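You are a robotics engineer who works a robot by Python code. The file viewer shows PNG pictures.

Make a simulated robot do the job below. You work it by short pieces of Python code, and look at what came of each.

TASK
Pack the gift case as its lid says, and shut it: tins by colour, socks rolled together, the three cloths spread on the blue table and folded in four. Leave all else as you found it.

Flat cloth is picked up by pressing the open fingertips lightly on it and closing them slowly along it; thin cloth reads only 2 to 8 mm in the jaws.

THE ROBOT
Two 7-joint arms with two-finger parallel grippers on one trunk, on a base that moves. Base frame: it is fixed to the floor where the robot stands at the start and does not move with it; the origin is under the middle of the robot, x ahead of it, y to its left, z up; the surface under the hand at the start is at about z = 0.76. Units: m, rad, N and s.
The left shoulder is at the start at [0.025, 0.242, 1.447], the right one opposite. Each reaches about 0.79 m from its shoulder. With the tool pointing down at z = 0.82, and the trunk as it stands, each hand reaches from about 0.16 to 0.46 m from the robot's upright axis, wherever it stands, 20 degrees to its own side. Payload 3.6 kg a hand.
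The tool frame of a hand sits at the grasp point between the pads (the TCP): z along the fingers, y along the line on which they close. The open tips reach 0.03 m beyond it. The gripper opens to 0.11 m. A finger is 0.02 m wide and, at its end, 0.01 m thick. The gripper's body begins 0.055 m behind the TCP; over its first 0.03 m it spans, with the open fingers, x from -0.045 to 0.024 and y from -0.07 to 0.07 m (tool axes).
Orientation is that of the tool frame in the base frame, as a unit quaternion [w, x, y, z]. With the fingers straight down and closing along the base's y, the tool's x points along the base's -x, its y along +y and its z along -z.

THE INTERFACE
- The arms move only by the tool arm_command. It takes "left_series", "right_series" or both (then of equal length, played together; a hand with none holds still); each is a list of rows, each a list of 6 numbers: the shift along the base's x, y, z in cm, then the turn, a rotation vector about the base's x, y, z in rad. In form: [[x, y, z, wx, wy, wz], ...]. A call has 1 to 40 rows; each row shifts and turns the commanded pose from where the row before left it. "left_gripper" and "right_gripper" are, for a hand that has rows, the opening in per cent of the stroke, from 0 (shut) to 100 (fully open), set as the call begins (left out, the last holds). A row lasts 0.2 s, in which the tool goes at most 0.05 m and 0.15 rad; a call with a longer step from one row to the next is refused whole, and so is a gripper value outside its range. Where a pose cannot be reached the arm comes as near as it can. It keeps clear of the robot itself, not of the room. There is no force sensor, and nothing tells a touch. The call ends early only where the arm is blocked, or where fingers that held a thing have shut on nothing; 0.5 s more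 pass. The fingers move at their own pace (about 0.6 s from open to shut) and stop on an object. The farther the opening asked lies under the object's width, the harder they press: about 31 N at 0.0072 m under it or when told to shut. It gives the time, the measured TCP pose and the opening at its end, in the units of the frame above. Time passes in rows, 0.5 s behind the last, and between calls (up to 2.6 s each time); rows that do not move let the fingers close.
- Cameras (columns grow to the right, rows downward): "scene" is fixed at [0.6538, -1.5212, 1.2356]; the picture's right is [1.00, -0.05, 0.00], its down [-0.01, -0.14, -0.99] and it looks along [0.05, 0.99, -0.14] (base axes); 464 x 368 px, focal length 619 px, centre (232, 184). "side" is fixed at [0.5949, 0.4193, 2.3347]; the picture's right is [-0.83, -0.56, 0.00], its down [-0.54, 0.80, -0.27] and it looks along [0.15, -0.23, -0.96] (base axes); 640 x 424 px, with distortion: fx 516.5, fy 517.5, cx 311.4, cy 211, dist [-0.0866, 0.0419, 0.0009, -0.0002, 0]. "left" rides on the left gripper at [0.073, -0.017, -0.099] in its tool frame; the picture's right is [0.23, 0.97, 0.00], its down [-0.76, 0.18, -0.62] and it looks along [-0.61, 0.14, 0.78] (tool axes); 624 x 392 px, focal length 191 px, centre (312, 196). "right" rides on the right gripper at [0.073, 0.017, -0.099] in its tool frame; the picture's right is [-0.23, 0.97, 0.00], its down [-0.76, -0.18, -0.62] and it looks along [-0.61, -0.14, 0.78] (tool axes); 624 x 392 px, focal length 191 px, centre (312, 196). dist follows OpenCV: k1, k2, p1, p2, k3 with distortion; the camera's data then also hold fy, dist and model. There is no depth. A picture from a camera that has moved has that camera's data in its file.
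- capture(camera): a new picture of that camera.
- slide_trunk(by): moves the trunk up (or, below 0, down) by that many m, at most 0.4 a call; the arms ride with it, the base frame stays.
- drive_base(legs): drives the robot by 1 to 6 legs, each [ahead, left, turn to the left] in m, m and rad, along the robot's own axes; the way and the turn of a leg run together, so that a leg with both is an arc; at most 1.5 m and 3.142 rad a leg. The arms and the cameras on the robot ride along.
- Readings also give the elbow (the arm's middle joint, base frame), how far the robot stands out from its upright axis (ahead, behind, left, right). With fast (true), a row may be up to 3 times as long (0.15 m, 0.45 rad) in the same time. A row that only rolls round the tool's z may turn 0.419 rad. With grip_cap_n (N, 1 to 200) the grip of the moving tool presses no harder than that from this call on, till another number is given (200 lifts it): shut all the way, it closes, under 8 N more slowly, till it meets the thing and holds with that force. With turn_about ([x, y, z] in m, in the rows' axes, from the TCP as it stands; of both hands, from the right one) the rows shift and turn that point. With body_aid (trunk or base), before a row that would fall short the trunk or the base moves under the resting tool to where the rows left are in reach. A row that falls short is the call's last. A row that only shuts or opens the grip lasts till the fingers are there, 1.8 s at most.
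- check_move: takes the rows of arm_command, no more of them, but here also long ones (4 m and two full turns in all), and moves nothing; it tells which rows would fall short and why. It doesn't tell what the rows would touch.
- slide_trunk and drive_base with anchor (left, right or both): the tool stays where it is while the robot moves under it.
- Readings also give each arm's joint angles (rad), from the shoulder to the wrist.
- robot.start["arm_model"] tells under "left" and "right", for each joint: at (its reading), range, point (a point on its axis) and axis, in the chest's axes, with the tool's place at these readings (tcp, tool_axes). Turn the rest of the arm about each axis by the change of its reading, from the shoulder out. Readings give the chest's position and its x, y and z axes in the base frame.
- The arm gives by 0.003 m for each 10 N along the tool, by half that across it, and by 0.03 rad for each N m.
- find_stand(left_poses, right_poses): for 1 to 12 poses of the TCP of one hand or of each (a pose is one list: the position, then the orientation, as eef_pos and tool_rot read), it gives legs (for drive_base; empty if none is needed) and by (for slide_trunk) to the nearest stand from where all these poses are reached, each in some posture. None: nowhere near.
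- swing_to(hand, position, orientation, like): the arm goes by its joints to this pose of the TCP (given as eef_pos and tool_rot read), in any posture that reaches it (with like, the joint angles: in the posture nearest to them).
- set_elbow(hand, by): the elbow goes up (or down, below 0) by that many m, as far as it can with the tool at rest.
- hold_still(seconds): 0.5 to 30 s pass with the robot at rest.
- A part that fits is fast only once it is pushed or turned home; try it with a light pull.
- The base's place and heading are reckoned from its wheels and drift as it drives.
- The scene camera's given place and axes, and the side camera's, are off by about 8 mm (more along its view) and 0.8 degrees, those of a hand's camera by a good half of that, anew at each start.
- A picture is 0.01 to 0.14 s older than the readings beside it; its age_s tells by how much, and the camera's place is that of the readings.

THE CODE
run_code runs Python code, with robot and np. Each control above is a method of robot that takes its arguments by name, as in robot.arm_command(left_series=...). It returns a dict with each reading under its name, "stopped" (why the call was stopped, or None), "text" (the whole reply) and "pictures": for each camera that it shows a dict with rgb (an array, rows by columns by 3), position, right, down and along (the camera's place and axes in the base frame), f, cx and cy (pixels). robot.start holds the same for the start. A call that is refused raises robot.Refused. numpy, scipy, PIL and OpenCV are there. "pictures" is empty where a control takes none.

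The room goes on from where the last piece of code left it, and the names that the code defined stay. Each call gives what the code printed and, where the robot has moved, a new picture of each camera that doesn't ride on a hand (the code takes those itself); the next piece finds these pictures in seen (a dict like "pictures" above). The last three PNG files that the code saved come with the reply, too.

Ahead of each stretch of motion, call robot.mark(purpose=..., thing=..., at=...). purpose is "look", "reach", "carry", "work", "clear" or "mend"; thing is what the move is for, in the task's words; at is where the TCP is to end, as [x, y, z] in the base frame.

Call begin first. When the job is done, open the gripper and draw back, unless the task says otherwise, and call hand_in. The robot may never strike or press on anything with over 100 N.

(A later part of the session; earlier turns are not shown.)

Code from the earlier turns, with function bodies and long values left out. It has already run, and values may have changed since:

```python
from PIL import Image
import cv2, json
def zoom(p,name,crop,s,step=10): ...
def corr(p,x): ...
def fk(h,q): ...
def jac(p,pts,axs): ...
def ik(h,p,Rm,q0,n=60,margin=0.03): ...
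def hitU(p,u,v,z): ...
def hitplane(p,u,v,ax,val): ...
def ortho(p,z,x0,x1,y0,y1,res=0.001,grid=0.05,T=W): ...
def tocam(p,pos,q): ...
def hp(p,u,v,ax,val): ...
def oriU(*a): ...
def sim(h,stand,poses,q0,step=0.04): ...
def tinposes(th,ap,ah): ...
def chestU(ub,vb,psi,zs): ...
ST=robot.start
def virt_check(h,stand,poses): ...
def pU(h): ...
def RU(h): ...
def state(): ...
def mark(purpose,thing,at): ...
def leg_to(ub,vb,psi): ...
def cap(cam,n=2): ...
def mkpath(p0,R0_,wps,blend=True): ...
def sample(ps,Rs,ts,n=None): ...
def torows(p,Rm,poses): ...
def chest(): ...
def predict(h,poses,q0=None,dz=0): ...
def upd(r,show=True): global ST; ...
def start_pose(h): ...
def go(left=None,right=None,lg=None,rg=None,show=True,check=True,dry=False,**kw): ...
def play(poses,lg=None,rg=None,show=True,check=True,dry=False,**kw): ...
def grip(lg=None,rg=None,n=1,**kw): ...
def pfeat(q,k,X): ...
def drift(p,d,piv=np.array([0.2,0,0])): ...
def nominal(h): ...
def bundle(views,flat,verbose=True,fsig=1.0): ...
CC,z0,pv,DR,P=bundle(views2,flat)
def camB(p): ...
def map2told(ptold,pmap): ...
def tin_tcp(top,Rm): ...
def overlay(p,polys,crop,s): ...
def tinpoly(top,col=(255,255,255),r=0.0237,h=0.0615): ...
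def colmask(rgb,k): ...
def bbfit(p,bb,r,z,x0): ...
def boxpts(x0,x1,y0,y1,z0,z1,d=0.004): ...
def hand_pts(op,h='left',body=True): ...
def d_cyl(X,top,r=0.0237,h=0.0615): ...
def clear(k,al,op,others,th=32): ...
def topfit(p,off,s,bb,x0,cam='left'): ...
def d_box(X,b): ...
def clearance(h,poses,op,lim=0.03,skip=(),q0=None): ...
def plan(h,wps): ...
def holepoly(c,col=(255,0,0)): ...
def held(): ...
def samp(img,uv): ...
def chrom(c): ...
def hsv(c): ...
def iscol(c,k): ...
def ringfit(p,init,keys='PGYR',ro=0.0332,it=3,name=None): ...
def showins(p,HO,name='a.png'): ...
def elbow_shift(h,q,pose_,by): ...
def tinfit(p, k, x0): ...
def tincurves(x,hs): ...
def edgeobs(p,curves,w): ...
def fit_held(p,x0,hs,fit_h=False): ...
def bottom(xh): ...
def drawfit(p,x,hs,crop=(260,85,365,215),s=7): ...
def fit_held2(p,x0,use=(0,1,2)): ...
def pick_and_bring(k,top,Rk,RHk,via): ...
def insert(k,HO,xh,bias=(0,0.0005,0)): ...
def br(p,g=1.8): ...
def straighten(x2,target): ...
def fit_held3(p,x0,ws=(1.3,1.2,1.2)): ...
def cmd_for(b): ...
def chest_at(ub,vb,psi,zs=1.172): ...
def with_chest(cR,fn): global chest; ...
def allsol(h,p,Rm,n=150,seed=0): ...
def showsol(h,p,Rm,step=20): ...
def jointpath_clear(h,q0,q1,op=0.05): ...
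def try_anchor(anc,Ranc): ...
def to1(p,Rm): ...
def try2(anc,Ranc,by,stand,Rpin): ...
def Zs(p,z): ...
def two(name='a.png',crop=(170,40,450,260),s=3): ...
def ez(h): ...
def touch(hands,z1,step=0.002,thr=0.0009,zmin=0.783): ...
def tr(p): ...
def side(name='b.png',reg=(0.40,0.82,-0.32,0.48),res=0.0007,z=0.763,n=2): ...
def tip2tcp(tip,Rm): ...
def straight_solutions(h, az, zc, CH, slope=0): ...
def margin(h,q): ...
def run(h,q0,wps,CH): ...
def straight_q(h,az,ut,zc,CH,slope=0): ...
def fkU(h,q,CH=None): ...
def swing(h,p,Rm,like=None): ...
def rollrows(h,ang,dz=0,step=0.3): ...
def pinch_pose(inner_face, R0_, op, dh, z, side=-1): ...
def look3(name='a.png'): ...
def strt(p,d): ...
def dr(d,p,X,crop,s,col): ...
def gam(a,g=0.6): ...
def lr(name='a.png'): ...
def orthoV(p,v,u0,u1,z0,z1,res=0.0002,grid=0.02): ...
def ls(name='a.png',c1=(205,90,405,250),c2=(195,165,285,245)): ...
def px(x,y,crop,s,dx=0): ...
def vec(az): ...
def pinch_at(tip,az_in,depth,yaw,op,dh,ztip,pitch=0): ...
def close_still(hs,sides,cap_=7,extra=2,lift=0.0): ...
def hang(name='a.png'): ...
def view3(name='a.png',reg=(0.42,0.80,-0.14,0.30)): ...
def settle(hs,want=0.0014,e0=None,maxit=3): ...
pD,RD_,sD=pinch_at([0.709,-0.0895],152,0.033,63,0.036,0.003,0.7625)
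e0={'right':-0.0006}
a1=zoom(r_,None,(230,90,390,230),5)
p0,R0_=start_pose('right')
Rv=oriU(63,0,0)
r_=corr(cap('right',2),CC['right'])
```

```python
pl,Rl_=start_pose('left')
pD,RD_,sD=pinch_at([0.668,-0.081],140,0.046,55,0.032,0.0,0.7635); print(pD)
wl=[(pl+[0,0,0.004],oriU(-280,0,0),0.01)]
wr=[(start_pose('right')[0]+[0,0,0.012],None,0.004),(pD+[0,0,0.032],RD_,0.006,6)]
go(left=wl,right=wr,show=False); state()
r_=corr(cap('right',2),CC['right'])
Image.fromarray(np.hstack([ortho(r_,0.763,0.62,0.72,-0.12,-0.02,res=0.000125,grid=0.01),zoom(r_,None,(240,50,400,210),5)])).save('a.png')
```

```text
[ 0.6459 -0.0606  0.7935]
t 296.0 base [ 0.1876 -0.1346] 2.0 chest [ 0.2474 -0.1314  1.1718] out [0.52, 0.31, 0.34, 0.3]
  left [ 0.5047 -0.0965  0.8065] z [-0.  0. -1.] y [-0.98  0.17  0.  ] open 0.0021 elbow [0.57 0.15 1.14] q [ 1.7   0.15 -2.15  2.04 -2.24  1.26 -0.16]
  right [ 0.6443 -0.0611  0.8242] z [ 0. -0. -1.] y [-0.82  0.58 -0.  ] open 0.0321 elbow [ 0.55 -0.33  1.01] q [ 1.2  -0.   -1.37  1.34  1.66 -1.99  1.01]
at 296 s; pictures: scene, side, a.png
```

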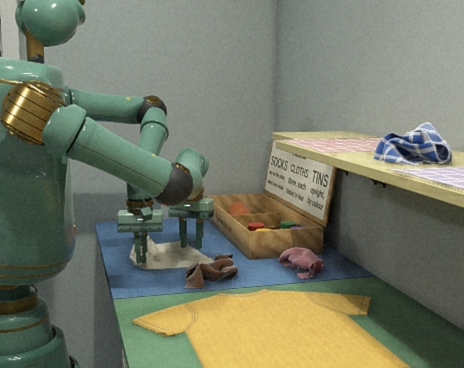

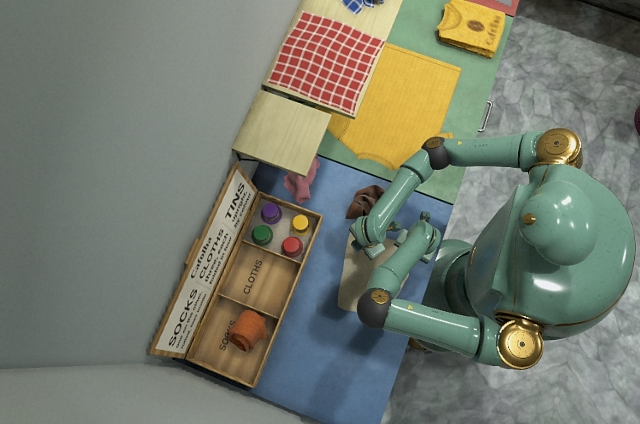

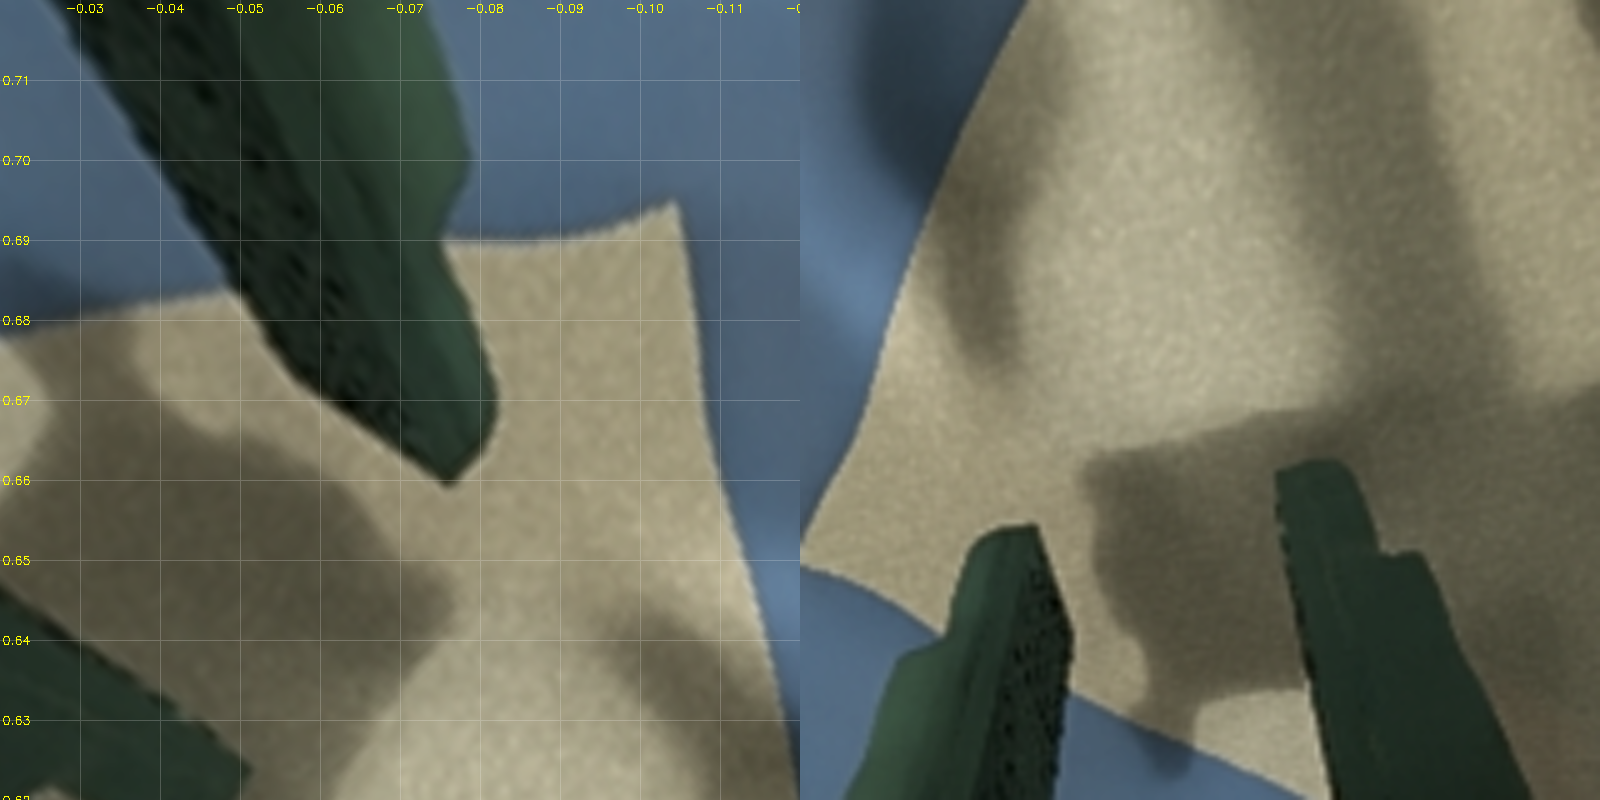

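```python
pD,RD_,sD=pinch_at([0.695,-0.1045],141,0.046,51,0.032,0.0,0.7605); print(pD)
go(right=[(pD+[0,0,0.01],RD_,0.01),(pD,RD_,0.004)],show=False); e0={'right':-0.0006}
settle(['right'],want=0.0022,e0=e0); print(pU('right'),RU('right')[:,2].round(4))
r_=corr(cap('right',2),CC['right']); a1=zoom(r_,None,(230,90,390,230),5)
close_still(['right'],{'right':sD},extra=1)
r_=corr(cap('right',2),CC['right']); Image.fromarray(np.hstack([a1,zoom(r_,None,(230,90,390,230),5)])).save('a.png')
```

```text
[ 0.6717 -0.0856  0.7905]
give mm {'right': np.float64(1.4)}
give mm {'right': np.float64(2.1)}
[ 0.67   -0.0854  0.7912] [ 0.0039 -0.005  -1.    ]
right err mm [-0.9  0.3  1.6] rot [-0.011 -0.006  0.005]
t 301.0 base [ 0.1876 -0.1346] 2.0 chest [ 0.2471 -0.1315  1.1718] out [0.53, 0.31, 0.34, 0.3]
  left [ 0.504  -0.0964  0.8072] z [ 0.  0. -1.] y [-0.99  0.17 -0.  ] open 0.0021 elbow [0.57 0.15 1.14] q [ 1.7   0.15 -2.15  2.04 -2.24  1.26 -0.15]
  right [ 0.6594 -0.0761  0.7913] z [ 0.01 -0.01 -1.  ] y [-0.78  0.63 -0.01] open 0.0 elbow [ 0.54 -0.34  1.  ] q [ 1.15  0.01 -1.36  1.25  1.56 -1.9   0.94]
at 301 s; pictures: scene, side, a.png
```

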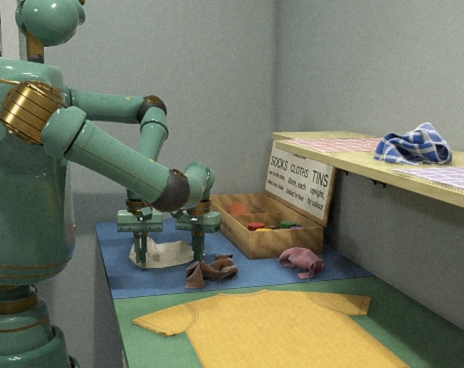

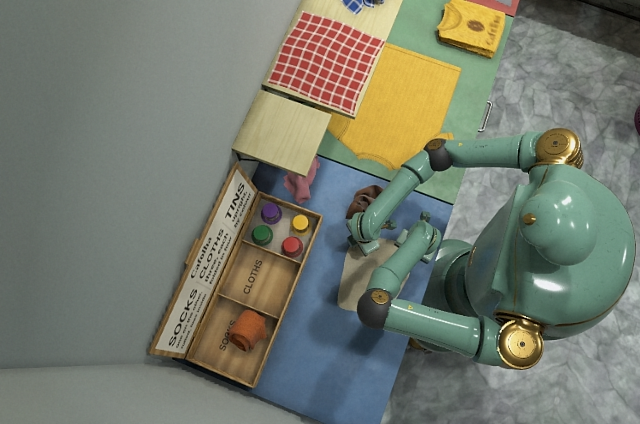

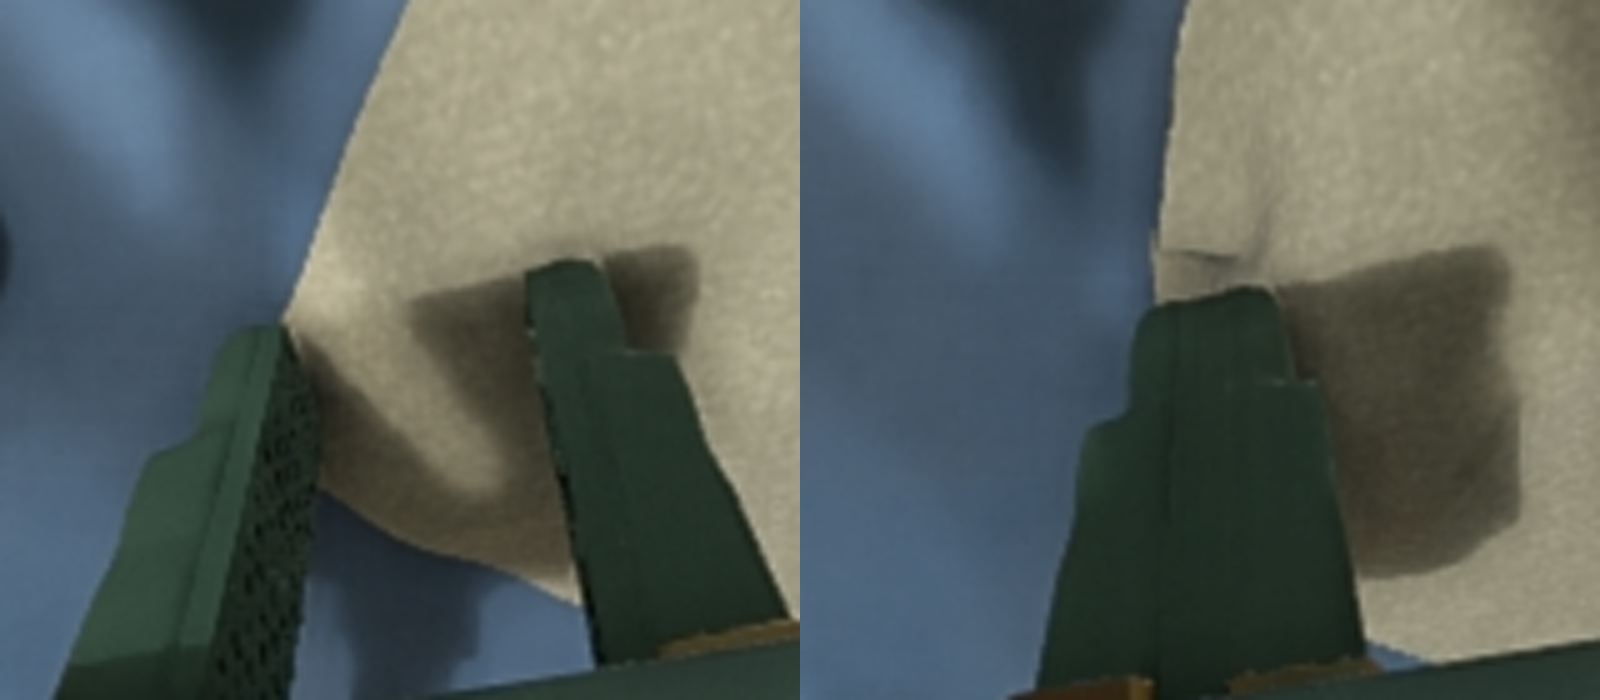

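```python
p0,R0_=start_pose('right')
pD,RD_,sD=pinch_at([0.69,-0.10],141,0.077,51,0.065,0.0,0.7605)
go(right=[(p0+[0,0,0.012],None,0.008),(pD+[0,0,0.03],RD_,0.008,4)],rg=0.065,grip_cap_n=20,show=False)
r_=corr(cap('right',2),CC['right'])
Image.fromarray(np.hstack([ortho(r_,0.763,0.61,0.73,-0.14,-0.02,res=0.00015,grid=0.01),zoom(r_,None,(220,50,400,210),5)])).save('a.png')
```

```text
at 303 s; pictures: scene, side, a.png
```

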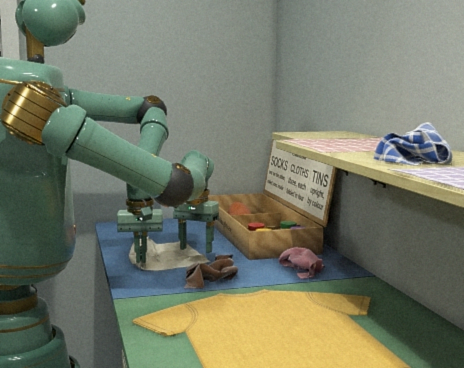

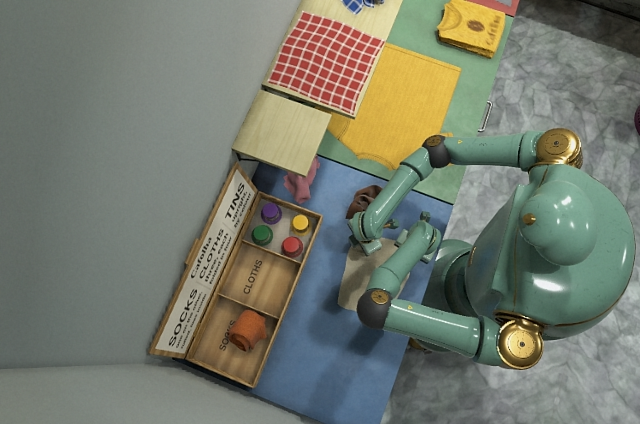

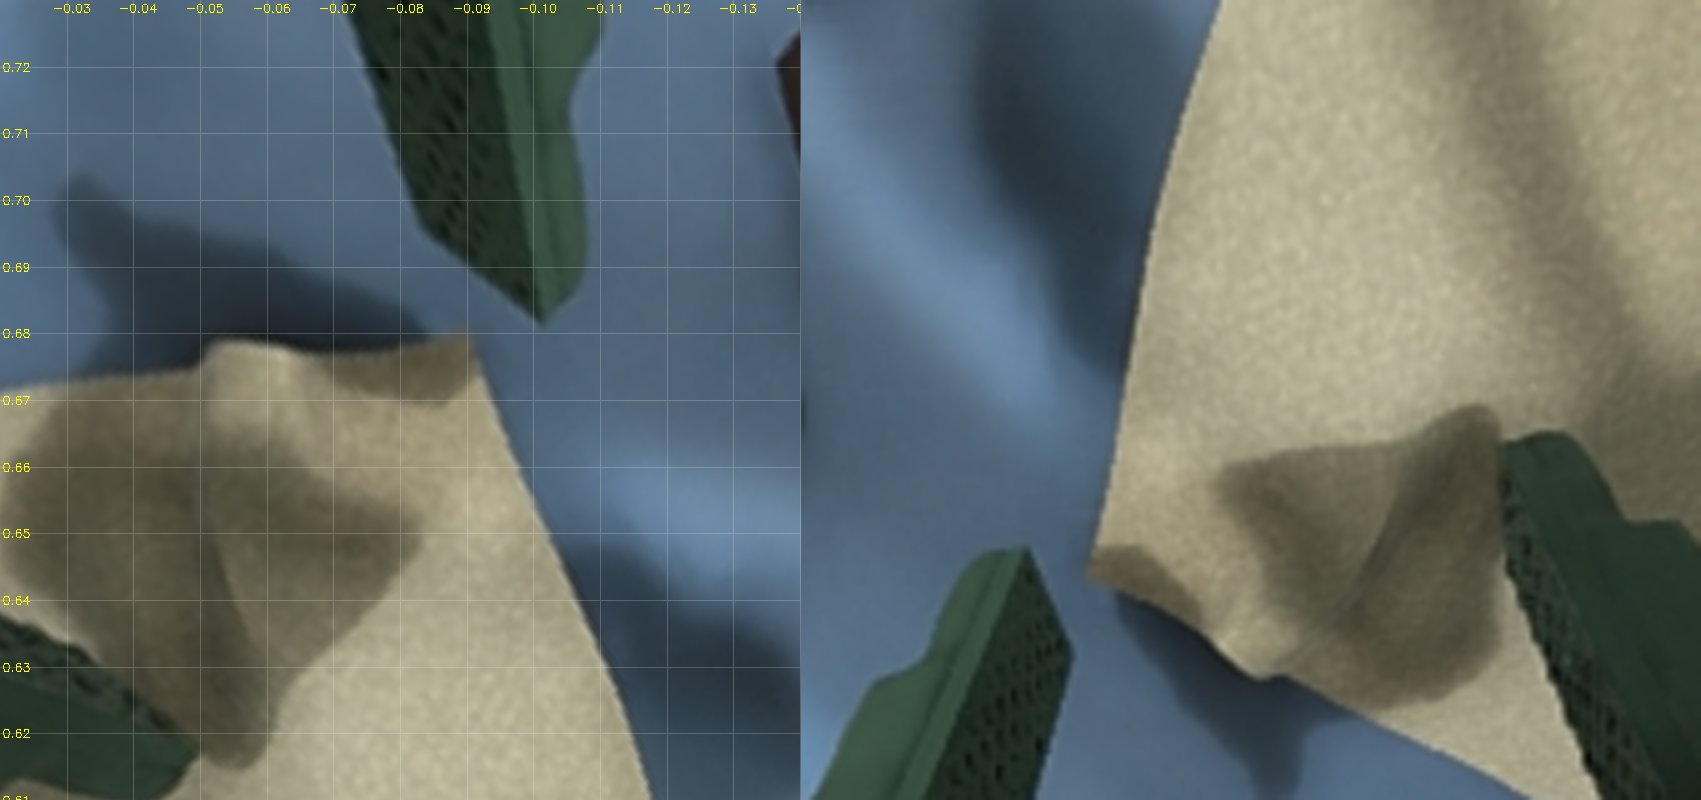

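```python
pD,RD_,sD=pinch_at([0.68,-0.0905],146,0.074,56,0.062,0.0,0.7595); print(pD)
go(right=[(pD+[0,0,0.011],RD_,0.01),(pD,RD_,0.004)],rg=0.062,show=False); e0={'right':-0.0006}
settle(['right'],want=0.003,e0=e0); print(pU('right'),RU('right')[:,1].round(4))
r_=corr(cap('right',2),CC['right']); a1=zoom(r_,None,(230,90,410,230),5)
def close_to(hs,sides,op1,cap_=7,extra=0,fix=1.0):
    op0={h:ST[h+'_opening'] for h in hs}; n=int(np.ceil((max(op0.values())-op1)/0.00264))+extra; P={}
    for h in hs:
        p,Rm=start_pose(h); op=op0[h]-max(op1,0.004); y=Rm[:,1].copy(); y[2]=0; y/=np.linalg.norm(y)
        P[h]=[(p+fix*sides[h]*y*min(0.00132*i,op/2),Rm) for i in range(1,n+1)]
    return play(P,op1 if 'left' in hs else None,op1 if 'right' in hs else None,check=False,grip_cap_n=cap_)
close_to(['right'],{'right':sD},0.036)
r_=corr(cap('right',2),CC['right']); Image.fromarray(np.hstack([a1,zoom(r_,None,(230,90,410,230),5)])).save('a.png')
```

```text
[ 0.6444 -0.0665  0.7895]
give mm {'right': np.float64(2.0)}
give mm {'right': np.float64(3.0)}
[ 0.6433 -0.0663  0.7909] [-0.8307  0.5566 -0.0089]
right err mm [ 0.9 -0.7  2.9] rot [0.001 0.009 0.016]
t 307.1 base [ 0.1876 -0.1346] 2.0 chest [ 0.247  -0.1314  1.1717] out [0.51, 0.31, 0.34, 0.3]
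  left [ 0.503  -0.0959  0.807 ] z [ 0.01 -0.01 -1.  ] y [-0.98  0.17 -0.02] open 0.0021 elbow [0.57 0.15 1.14] q [ 1.7   0.16 -2.15  2.05 -2.27  1.26 -0.13]
  right [ 0.6345 -0.0599  0.7914] z [-0.01  0.   -1.  ] y [-0.84  0.55  0.01] open 0.0363 elbow [ 0.53 -0.33  1.  ] q [ 1.13 -0.01 -1.39  1.3   1.57 -1.92  0.92]
at 307 s; pictures: scene, side, a.png
```

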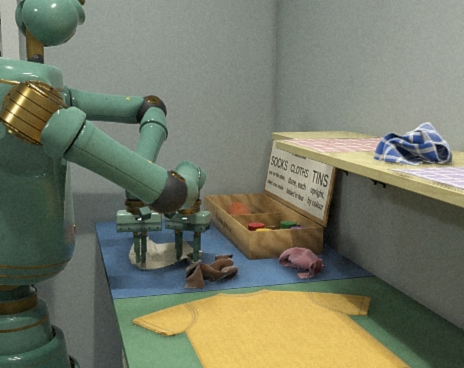

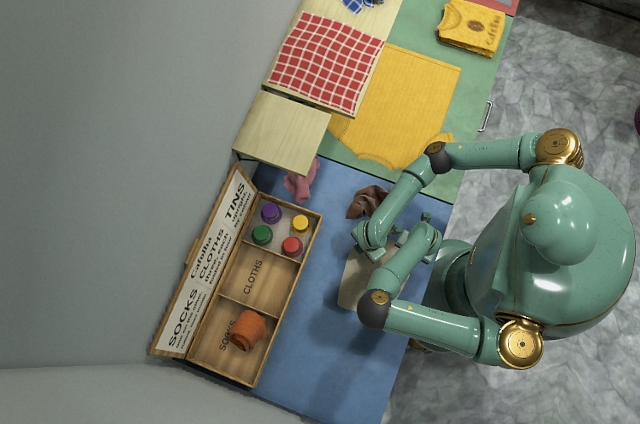

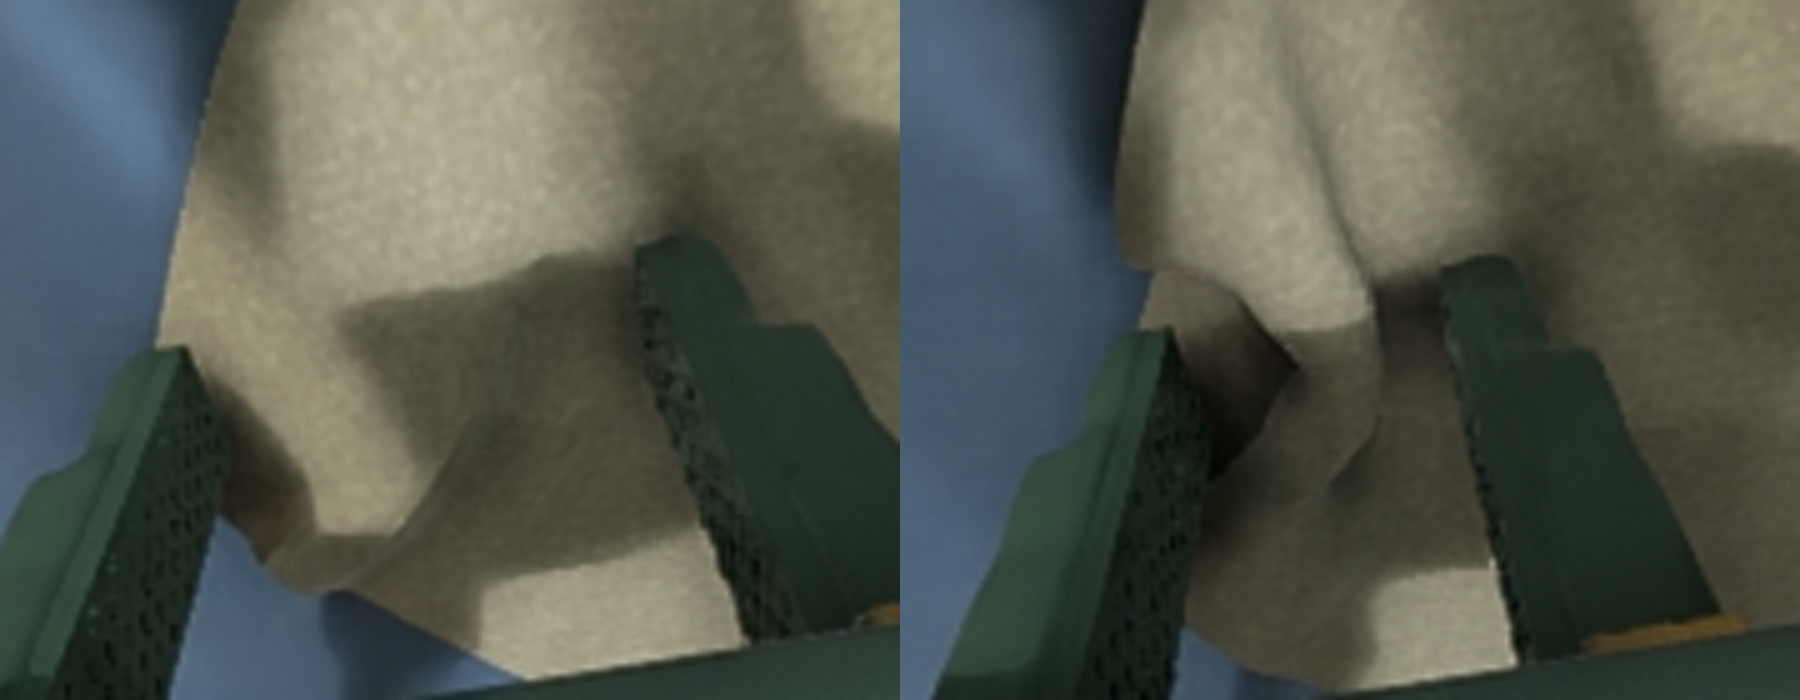

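```python
close_to(['right'],{'right':sD},0.0,fix=-0.8,extra=0)
r_=corr(cap('right',2),CC['right']); l=corr(cap('left',2),CC['left']); Image.fromarray(np.hstack([zoom(r_,None,(230,50,410,230),4),zoom(l,None,(180,50,410,230),4)])).save('a.png')
```

```text
right err mm [-1.5  0.7  2.8] rot [-0.003 -0.003  0.006]
t 309.9 base [ 0.1876 -0.1346] 2.0 chest [ 0.2469 -0.1314  1.1717] out [0.51, 0.31, 0.34, 0.3]
  left [ 0.5041 -0.096   0.8074] z [-0.  0. -1.] y [-0.99  0.17  0.  ] open 0.0021 elbow [0.57 0.15 1.14] q [ 1.7   0.16 -2.15  2.04 -2.24  1.26 -0.16]
  right [ 0.6429 -0.0658  0.7913] z [ 0. -0. -1.] y [-0.83  0.55 -0.  ] open 0.0093 elbow [ 0.54 -0.33  1.  ] q [ 1.14 -0.   -1.38  1.3   1.56 -1.91  0.91]
at 310 s; pictures: scene, side, a.png
```

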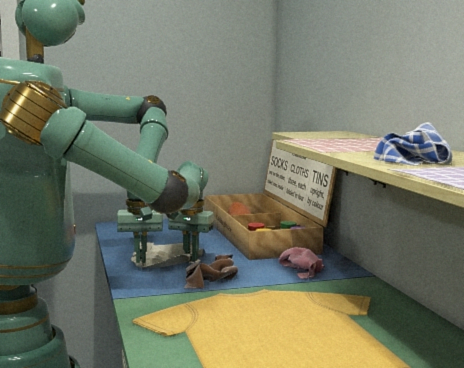

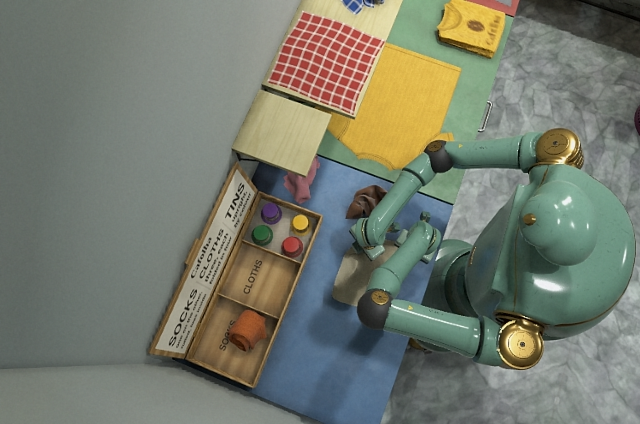

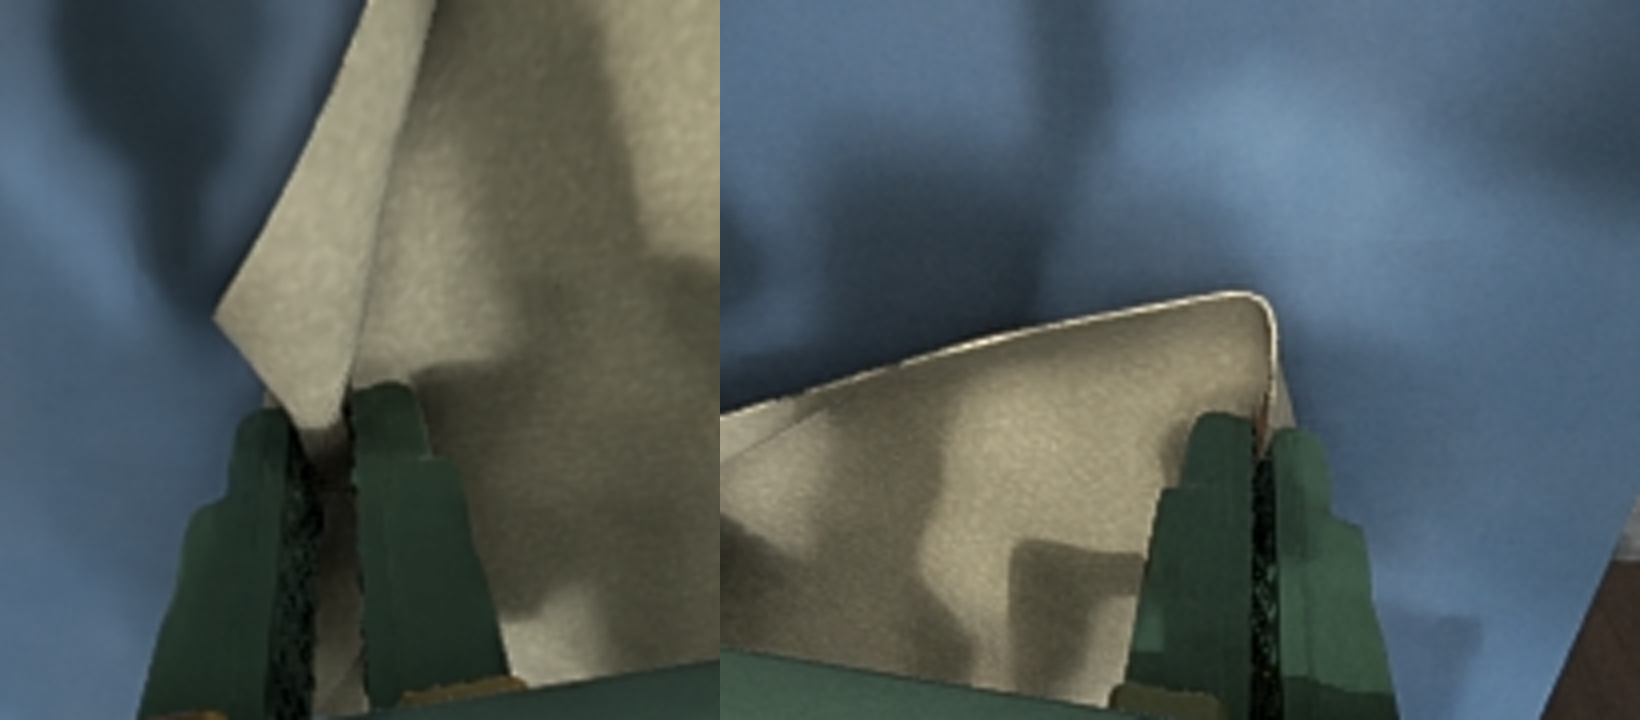

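```python
pl,Rl_=start_pose('left'); pr,Rr_=start_pose('right'); pr=pU('right').copy()
c0=(pl+pr)/2; a0=np.degrees(np.arctan2(*(pl-pr)[[1,0]]))%360; print(c0,a0)
c1=np.array([0.742,0.038,0]); wl=[];wr=[]
for f,zc,hd in ((0.0,0.82,0.075),(0.12,0.88,0.078),(0.35,0.95,0.079),(0.65,1.01,0.079),(1.0,1.035,0.079)):
    c=c0*(1-f)+c1*f; a=a0+(90-a0)*f; dz=0.016*min(1,f*3+0.4)
    wl.append((Zs(c+hd*vec(a),zc+dz),oriU(-280-50*f,0,0),0.025)); wr.append((Zs(c-hd*vec(a),zc-dz),oriU(56-92*f,0,0),0.025))
def sync(wl,wr,rows):
    P={}
    for h,w in(('left',wl),('right',wr)):
        ps,Rs,ts=mkpath(*start_pose(h),w); ts=np.r_[0,np.cumsum(rows)].astype(float); P[h]=sample(ps,Rs,ts)
    return P
P=sync(wl,wr,[3,3,4,5,6])
for h in P: o=clearance(h,P[h],0.01); print(max(x[2][3][1] for x in o))
mark('carry','cloths',wl[-1][0])
play(P,lg=0,rg=0,grip_cap_n=15)
l,r_,sd=view3()
```

```text
[ 0.5739 -0.0804  0.7987] 191.97788198298747
left 21 rows; ik err 0.0001 end q [ 2.25  0.57 -2.18  1.44 -1.57  1.61 -2.45] elbow [0.5  0.27 1.29] {('table', 'hand'): (0.024, 0)}
0.2909750565262455
right 21 rows; ik err 0.0002 end q [ 1.74 -0.2  -1.4   0.81  2.17 -2.1   2.38] elbow [ 0.57 -0.27  1.18] {('table', 'hand'): (0.008, 0)}
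-0.27264377613957536
left err mm [-0.3 -0.9  1.1] rot [-0.001  0.008 -0.004]
right err mm [-0.9 -0.2 -1.1] rot [-0.003  0.003  0.001]
t 314.6 base [ 0.1876 -0.1346] 2.0 chest [ 0.2475 -0.1313  1.1713] out [0.61, 0.31, 0.47, 0.3]
  left [0.7417 0.1161 1.0521] z [-0.01 -0.   -1.  ] y [-0.5   0.87  0.  ] open 0.0021 elbow [0.5  0.27 1.29] q [ 2.24  0.58 -2.15  1.44 -1.59  1.64 -2.46]
  right [ 0.7411 -0.0412  1.0179] z [-0. -0. -1.] y [ 0.59  0.81 -0.  ] open 0.0075 elbow [ 0.57 -0.27  1.18] q [ 1.74 -0.19 -1.4   0.83  2.18 -2.1   2.4 ]
at 315 s; pictures: scene, side, a.png, b.png
```

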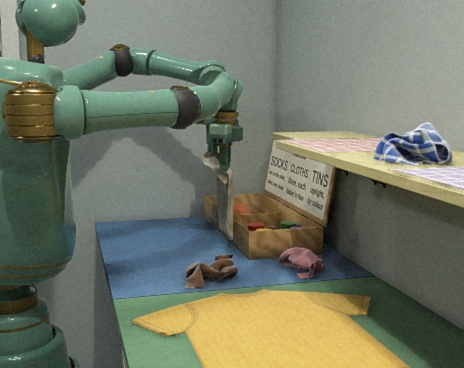

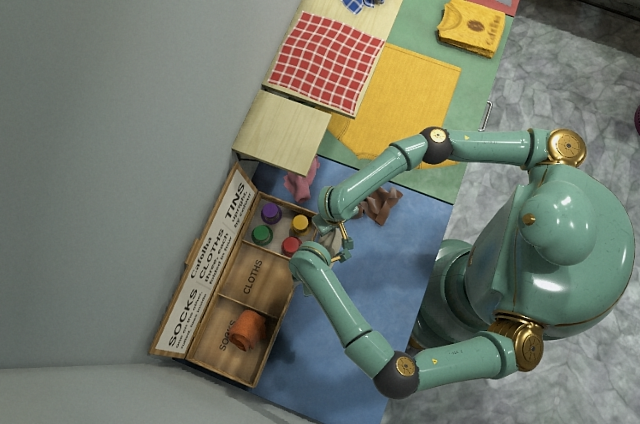

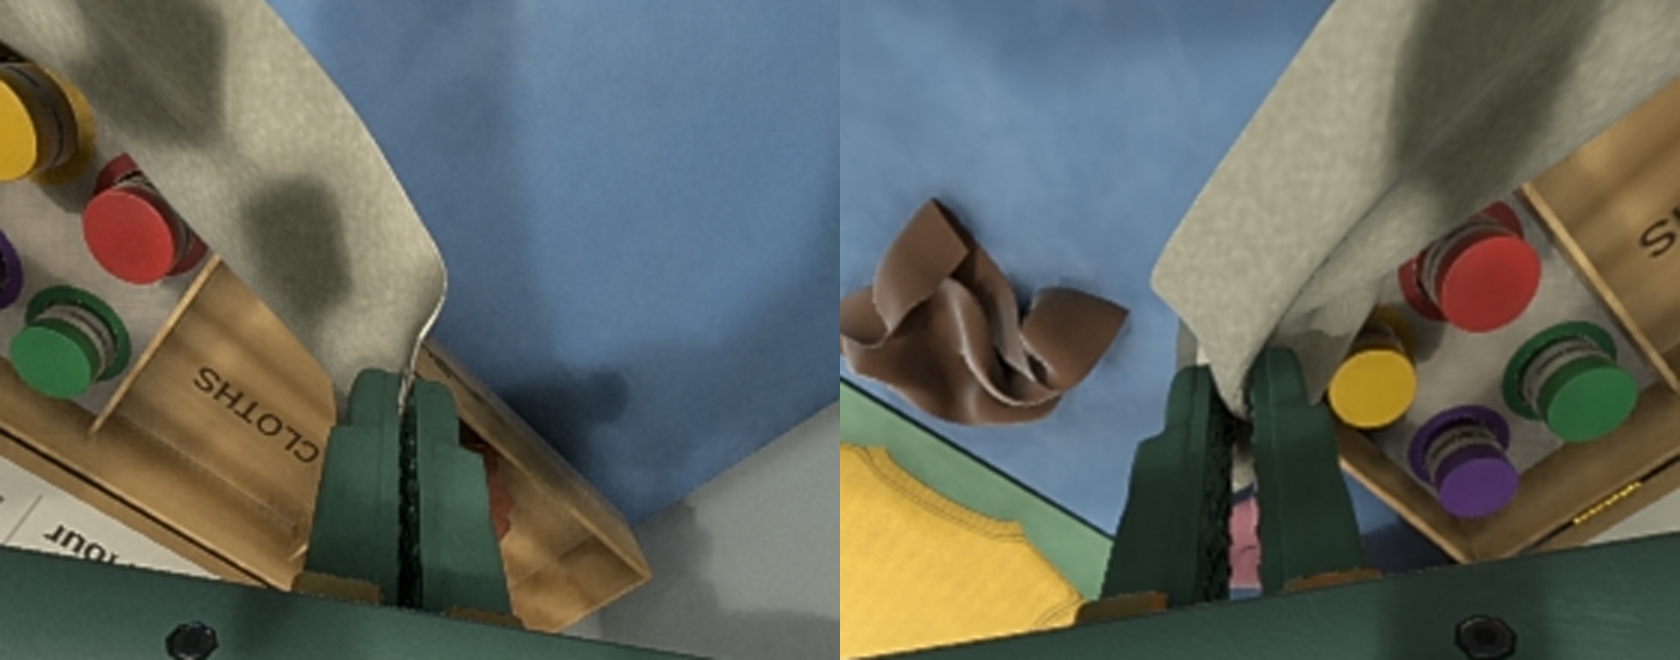

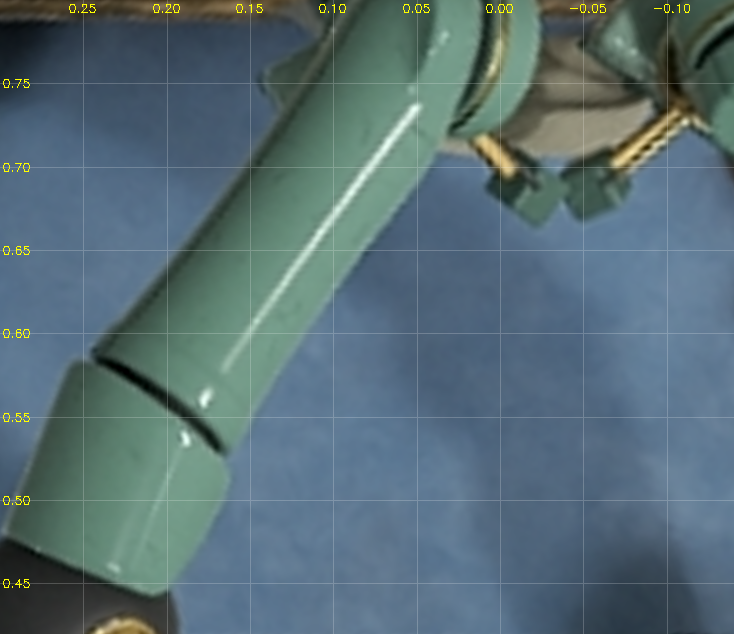

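```python
sc=corr(cap('scene',3),CC['scene']); a1=zoom(sc,None,(180,140,270,260),7)
RLl=oriU(-343,0,0); RRl=oriU(-20,0,0)
wl=[([0.738,0.118,1.03],RLl),([0.715,0.118,1.0],RLl),([0.60,0.118,0.89],RLl),([0.535,0.118,0.83],RLl),([0.510,0.118,0.802],RLl)]
wr=[([0.738,-0.042,0.997],RRl),([0.715,-0.042,0.967],RRl),([0.60,-0.042,0.857],RRl),([0.555,-0.042,0.815],RRl),([0.541,-0.042,0.802],RRl)]
P=sync(wl,wr,[3,3,9,5,4])
for h in P: o=clearance(h,P[h],0.01); print(max(x[2][3][1] for x in o))
mark('work','cloths',wl[-1][0])
play(P)
sd=corr(cap('side',3),CC['side']); Image.fromarray(np.hstack([a1,cv2.resize(ortho(sd,0.762,0.42,0.80,-0.16,0.22,res=0.0005),(840,840))])).save('b.png')
l=corr(cap('left',2),CC['left']); r_=corr(cap('right',2),CC['right'])
Image.fromarray(np.hstack([zoom(l,None,(110,0,410,250),3),zoom(r_,None,(214,0,514,250),3)])).save('a.png')
```

```text
left 24 rows; ik err 0.0002 end q [ 1.83  0.87 -2.41  2.27 -2.38  1.13 -1.66] elbow [0.47 0.34 1.17] {('table', 'hand'): (0.013, 23)}
0.3445011304210236
right 24 rows; ik err 0.0002 end q [ 1.27 -0.01 -1.68  1.61  1.67 -1.8   2.61] elbow [ 0.55 -0.33  1.03] {('table', 'hand'): (0.013, 23)}
-0.2752782126021658
left err mm [-1.2 -0.7  1. ] rot [-0.002  0.004  0.002]
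right err mm [-1.1  0.6  0.1] rot [-0.002  0.009  0.002]
t 320.5 base [ 0.1876 -0.1346] 2.0 chest [ 0.2473 -0.1314  1.1713] out [0.43, 0.31, 0.55, 0.3]
  left [0.5088 0.1173 0.803 ] z [-0. -0. -1.] y [-0.29  0.96 -0.  ] open 0.0024 elbow [0.45 0.36 1.15] q [ 1.7   0.95 -2.25  2.27 -2.42  1.25 -1.76]
  right [ 0.5399 -0.0414  0.8021] z [-0.01 -0.   -1.  ] y [ 0.34  0.94 -0.  ] open 0.0078 elbow [ 0.55 -0.33  1.03] q [ 1.27 -0.02 -1.68  1.6   1.68 -1.8   2.61]
at 320 s; pictures: scene, side, b.png, a.png
```

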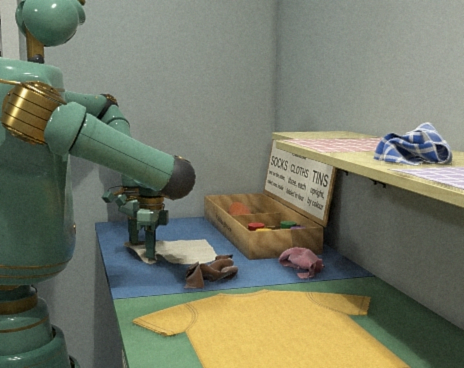

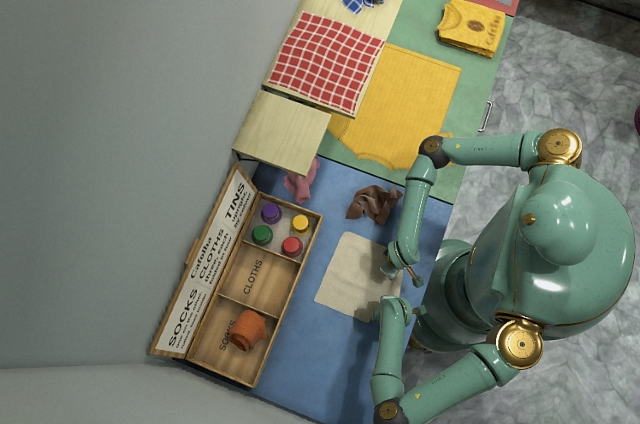

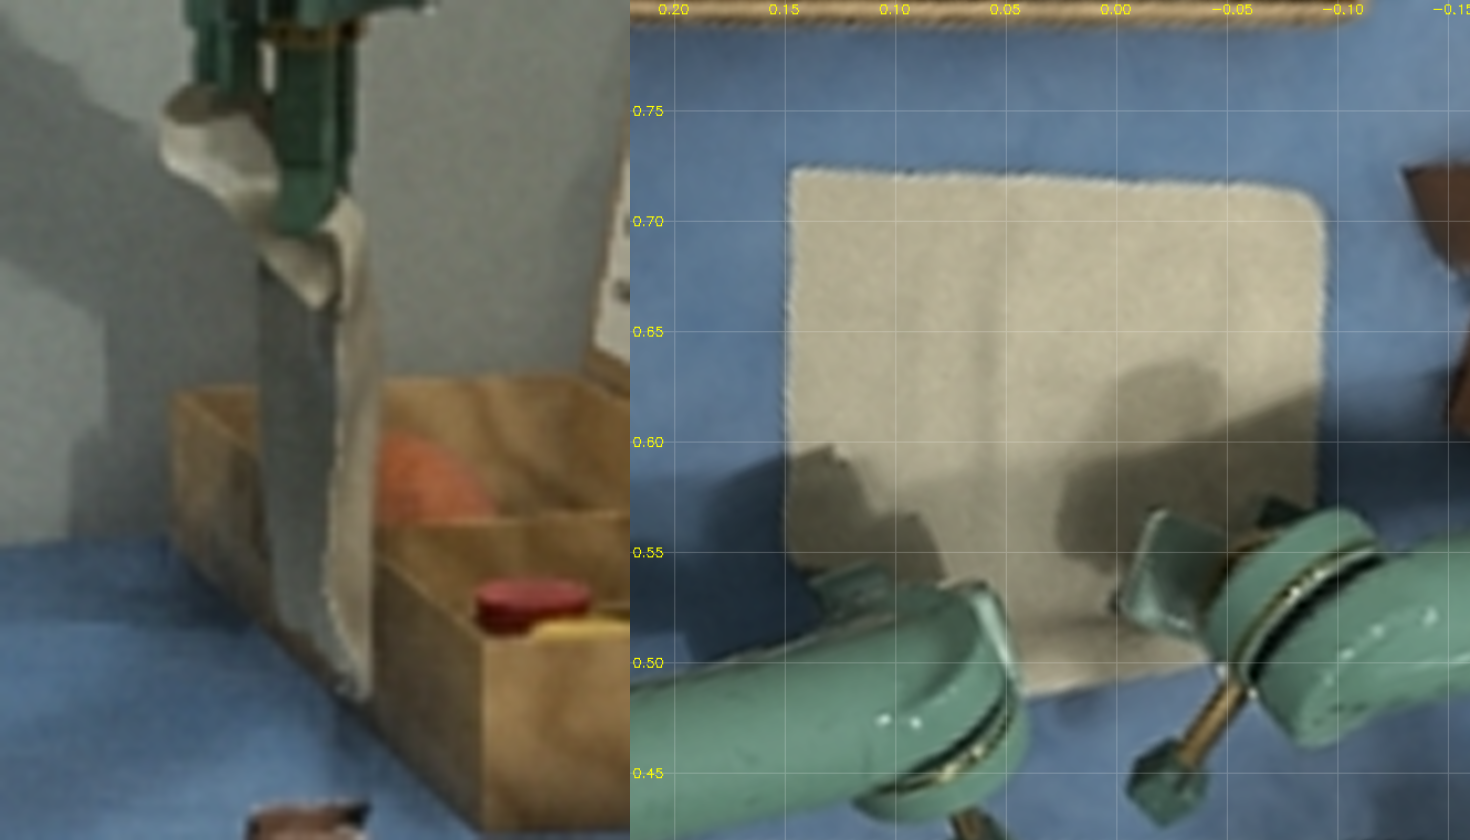

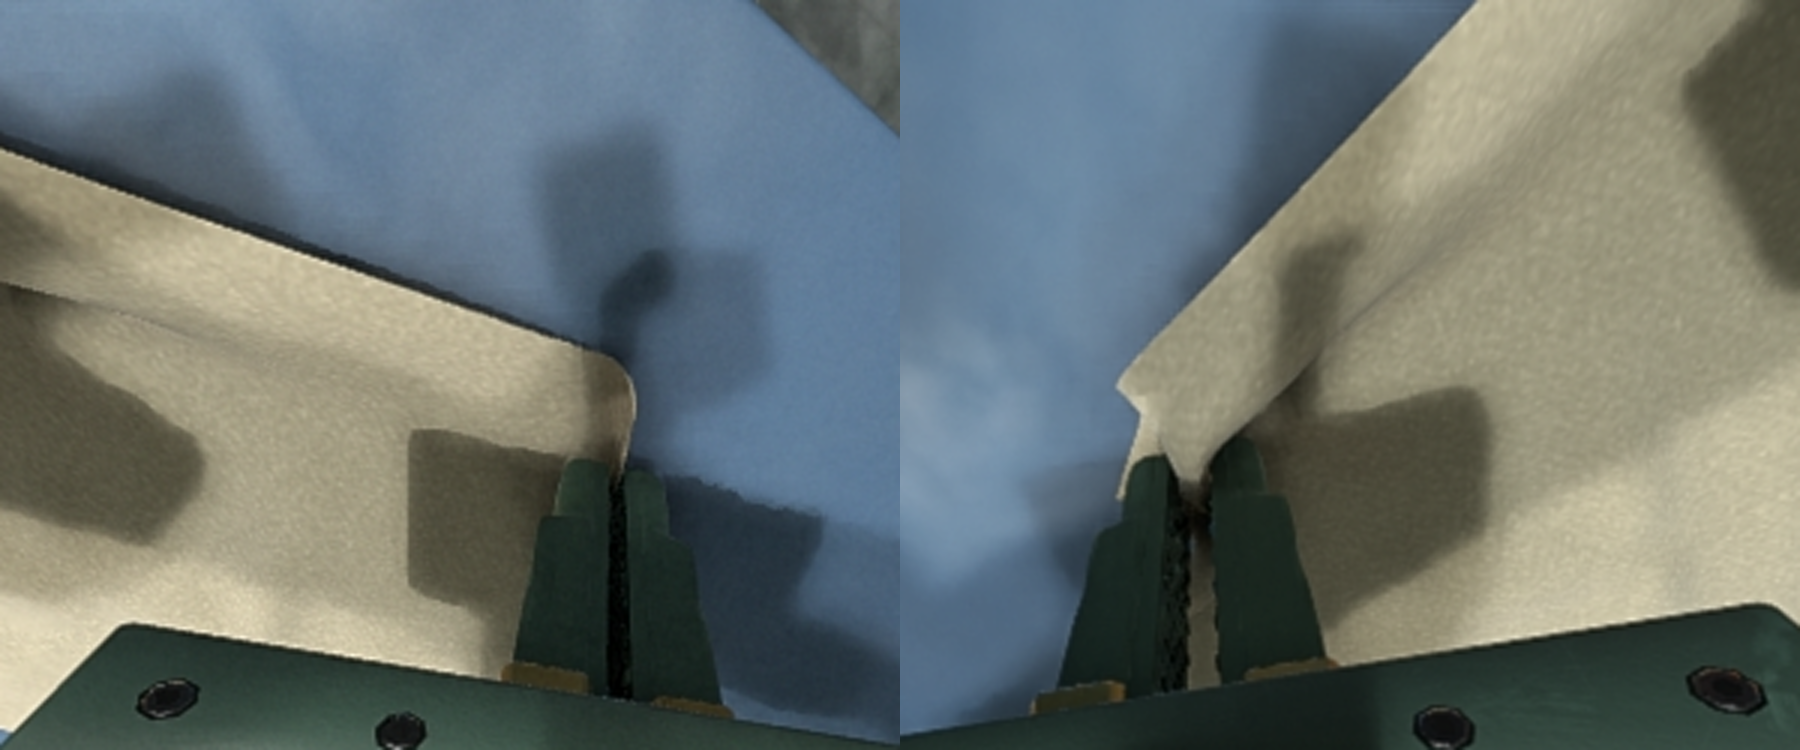

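```python
pl,Rl_=start_pose('left'); pr,Rr_=start_pose('right')
mark('clear','cloths',pl+[0,0,0.03])
wl=[(pl+0.012*vec(115)+[0,0,-0.001],oriU(-335,0,0)),(pl+0.012*vec(115)+[0,0,0.035],oriU(-320,0,0))]
wr=[(pr+0.024*vec(240)+[0,0,-0.002],oriU(-25,0,0)),(pr+0.035*vec(240)+[0,0,0.035],oriU(-30,0,0))]
play(sync(wl,wr,[5,4]),lg=0.04,rg=0.05,grip_cap_n=15)
def cloth_view(reg=(0.42,0.80,-0.16,0.22),cl=(150,20,450,250),cr=(174,20,474,250)):
    sd=corr(cap('side',3),CC['side']); sc=corr(cap('scene',3),CC['scene'])
    Image.fromarray(np.hstack([ortho(sd,0.762,*reg,res=(reg[1]-reg[0])/720)[:720],zoom(sc,None,(115,215,235,287),10)])).save('b.png')
    l=corr(cap('left',2),CC['left']); r_=corr(cap('right',2),CC['right'])
    Image.fromarray(np.hstack([zoom(l,None,cl,3),zoom(r_,None,cr,3)])).save('a.png'); return l,r_,sd
l,r_,sd=cloth_view()
```

```text
left err mm [-1.3 -0.7  1.1] rot [-0.003  0.003  0.003]
right err mm [-1.1 -0.2 -0.6] rot [-0.002  0.011 -0.001]
t 322.8 base [ 0.1876 -0.1346] 2.0 chest [ 0.2474 -0.1313  1.1709] out [0.44, 0.31, 0.57, 0.3]
  left [0.5036 0.1282 0.8381] z [-0. -0. -1.] y [-0.64  0.76 -0.  ] open 0.0402 elbow [0.42 0.38 1.15] q [ 1.74  1.06 -2.16  2.36 -2.4   1.38 -1.48]
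  right [ 0.5224 -0.0725  0.8364] z [-0.01 -0.   -1.  ] y [ 0.5   0.87 -0.01] open 0.0501 elbow [ 0.57 -0.36  1.05] q [ 1.36  0.08 -1.69  1.82  1.77 -1.85  2.92]
at 323 s; pictures: scene, side, b.png, a.png
```

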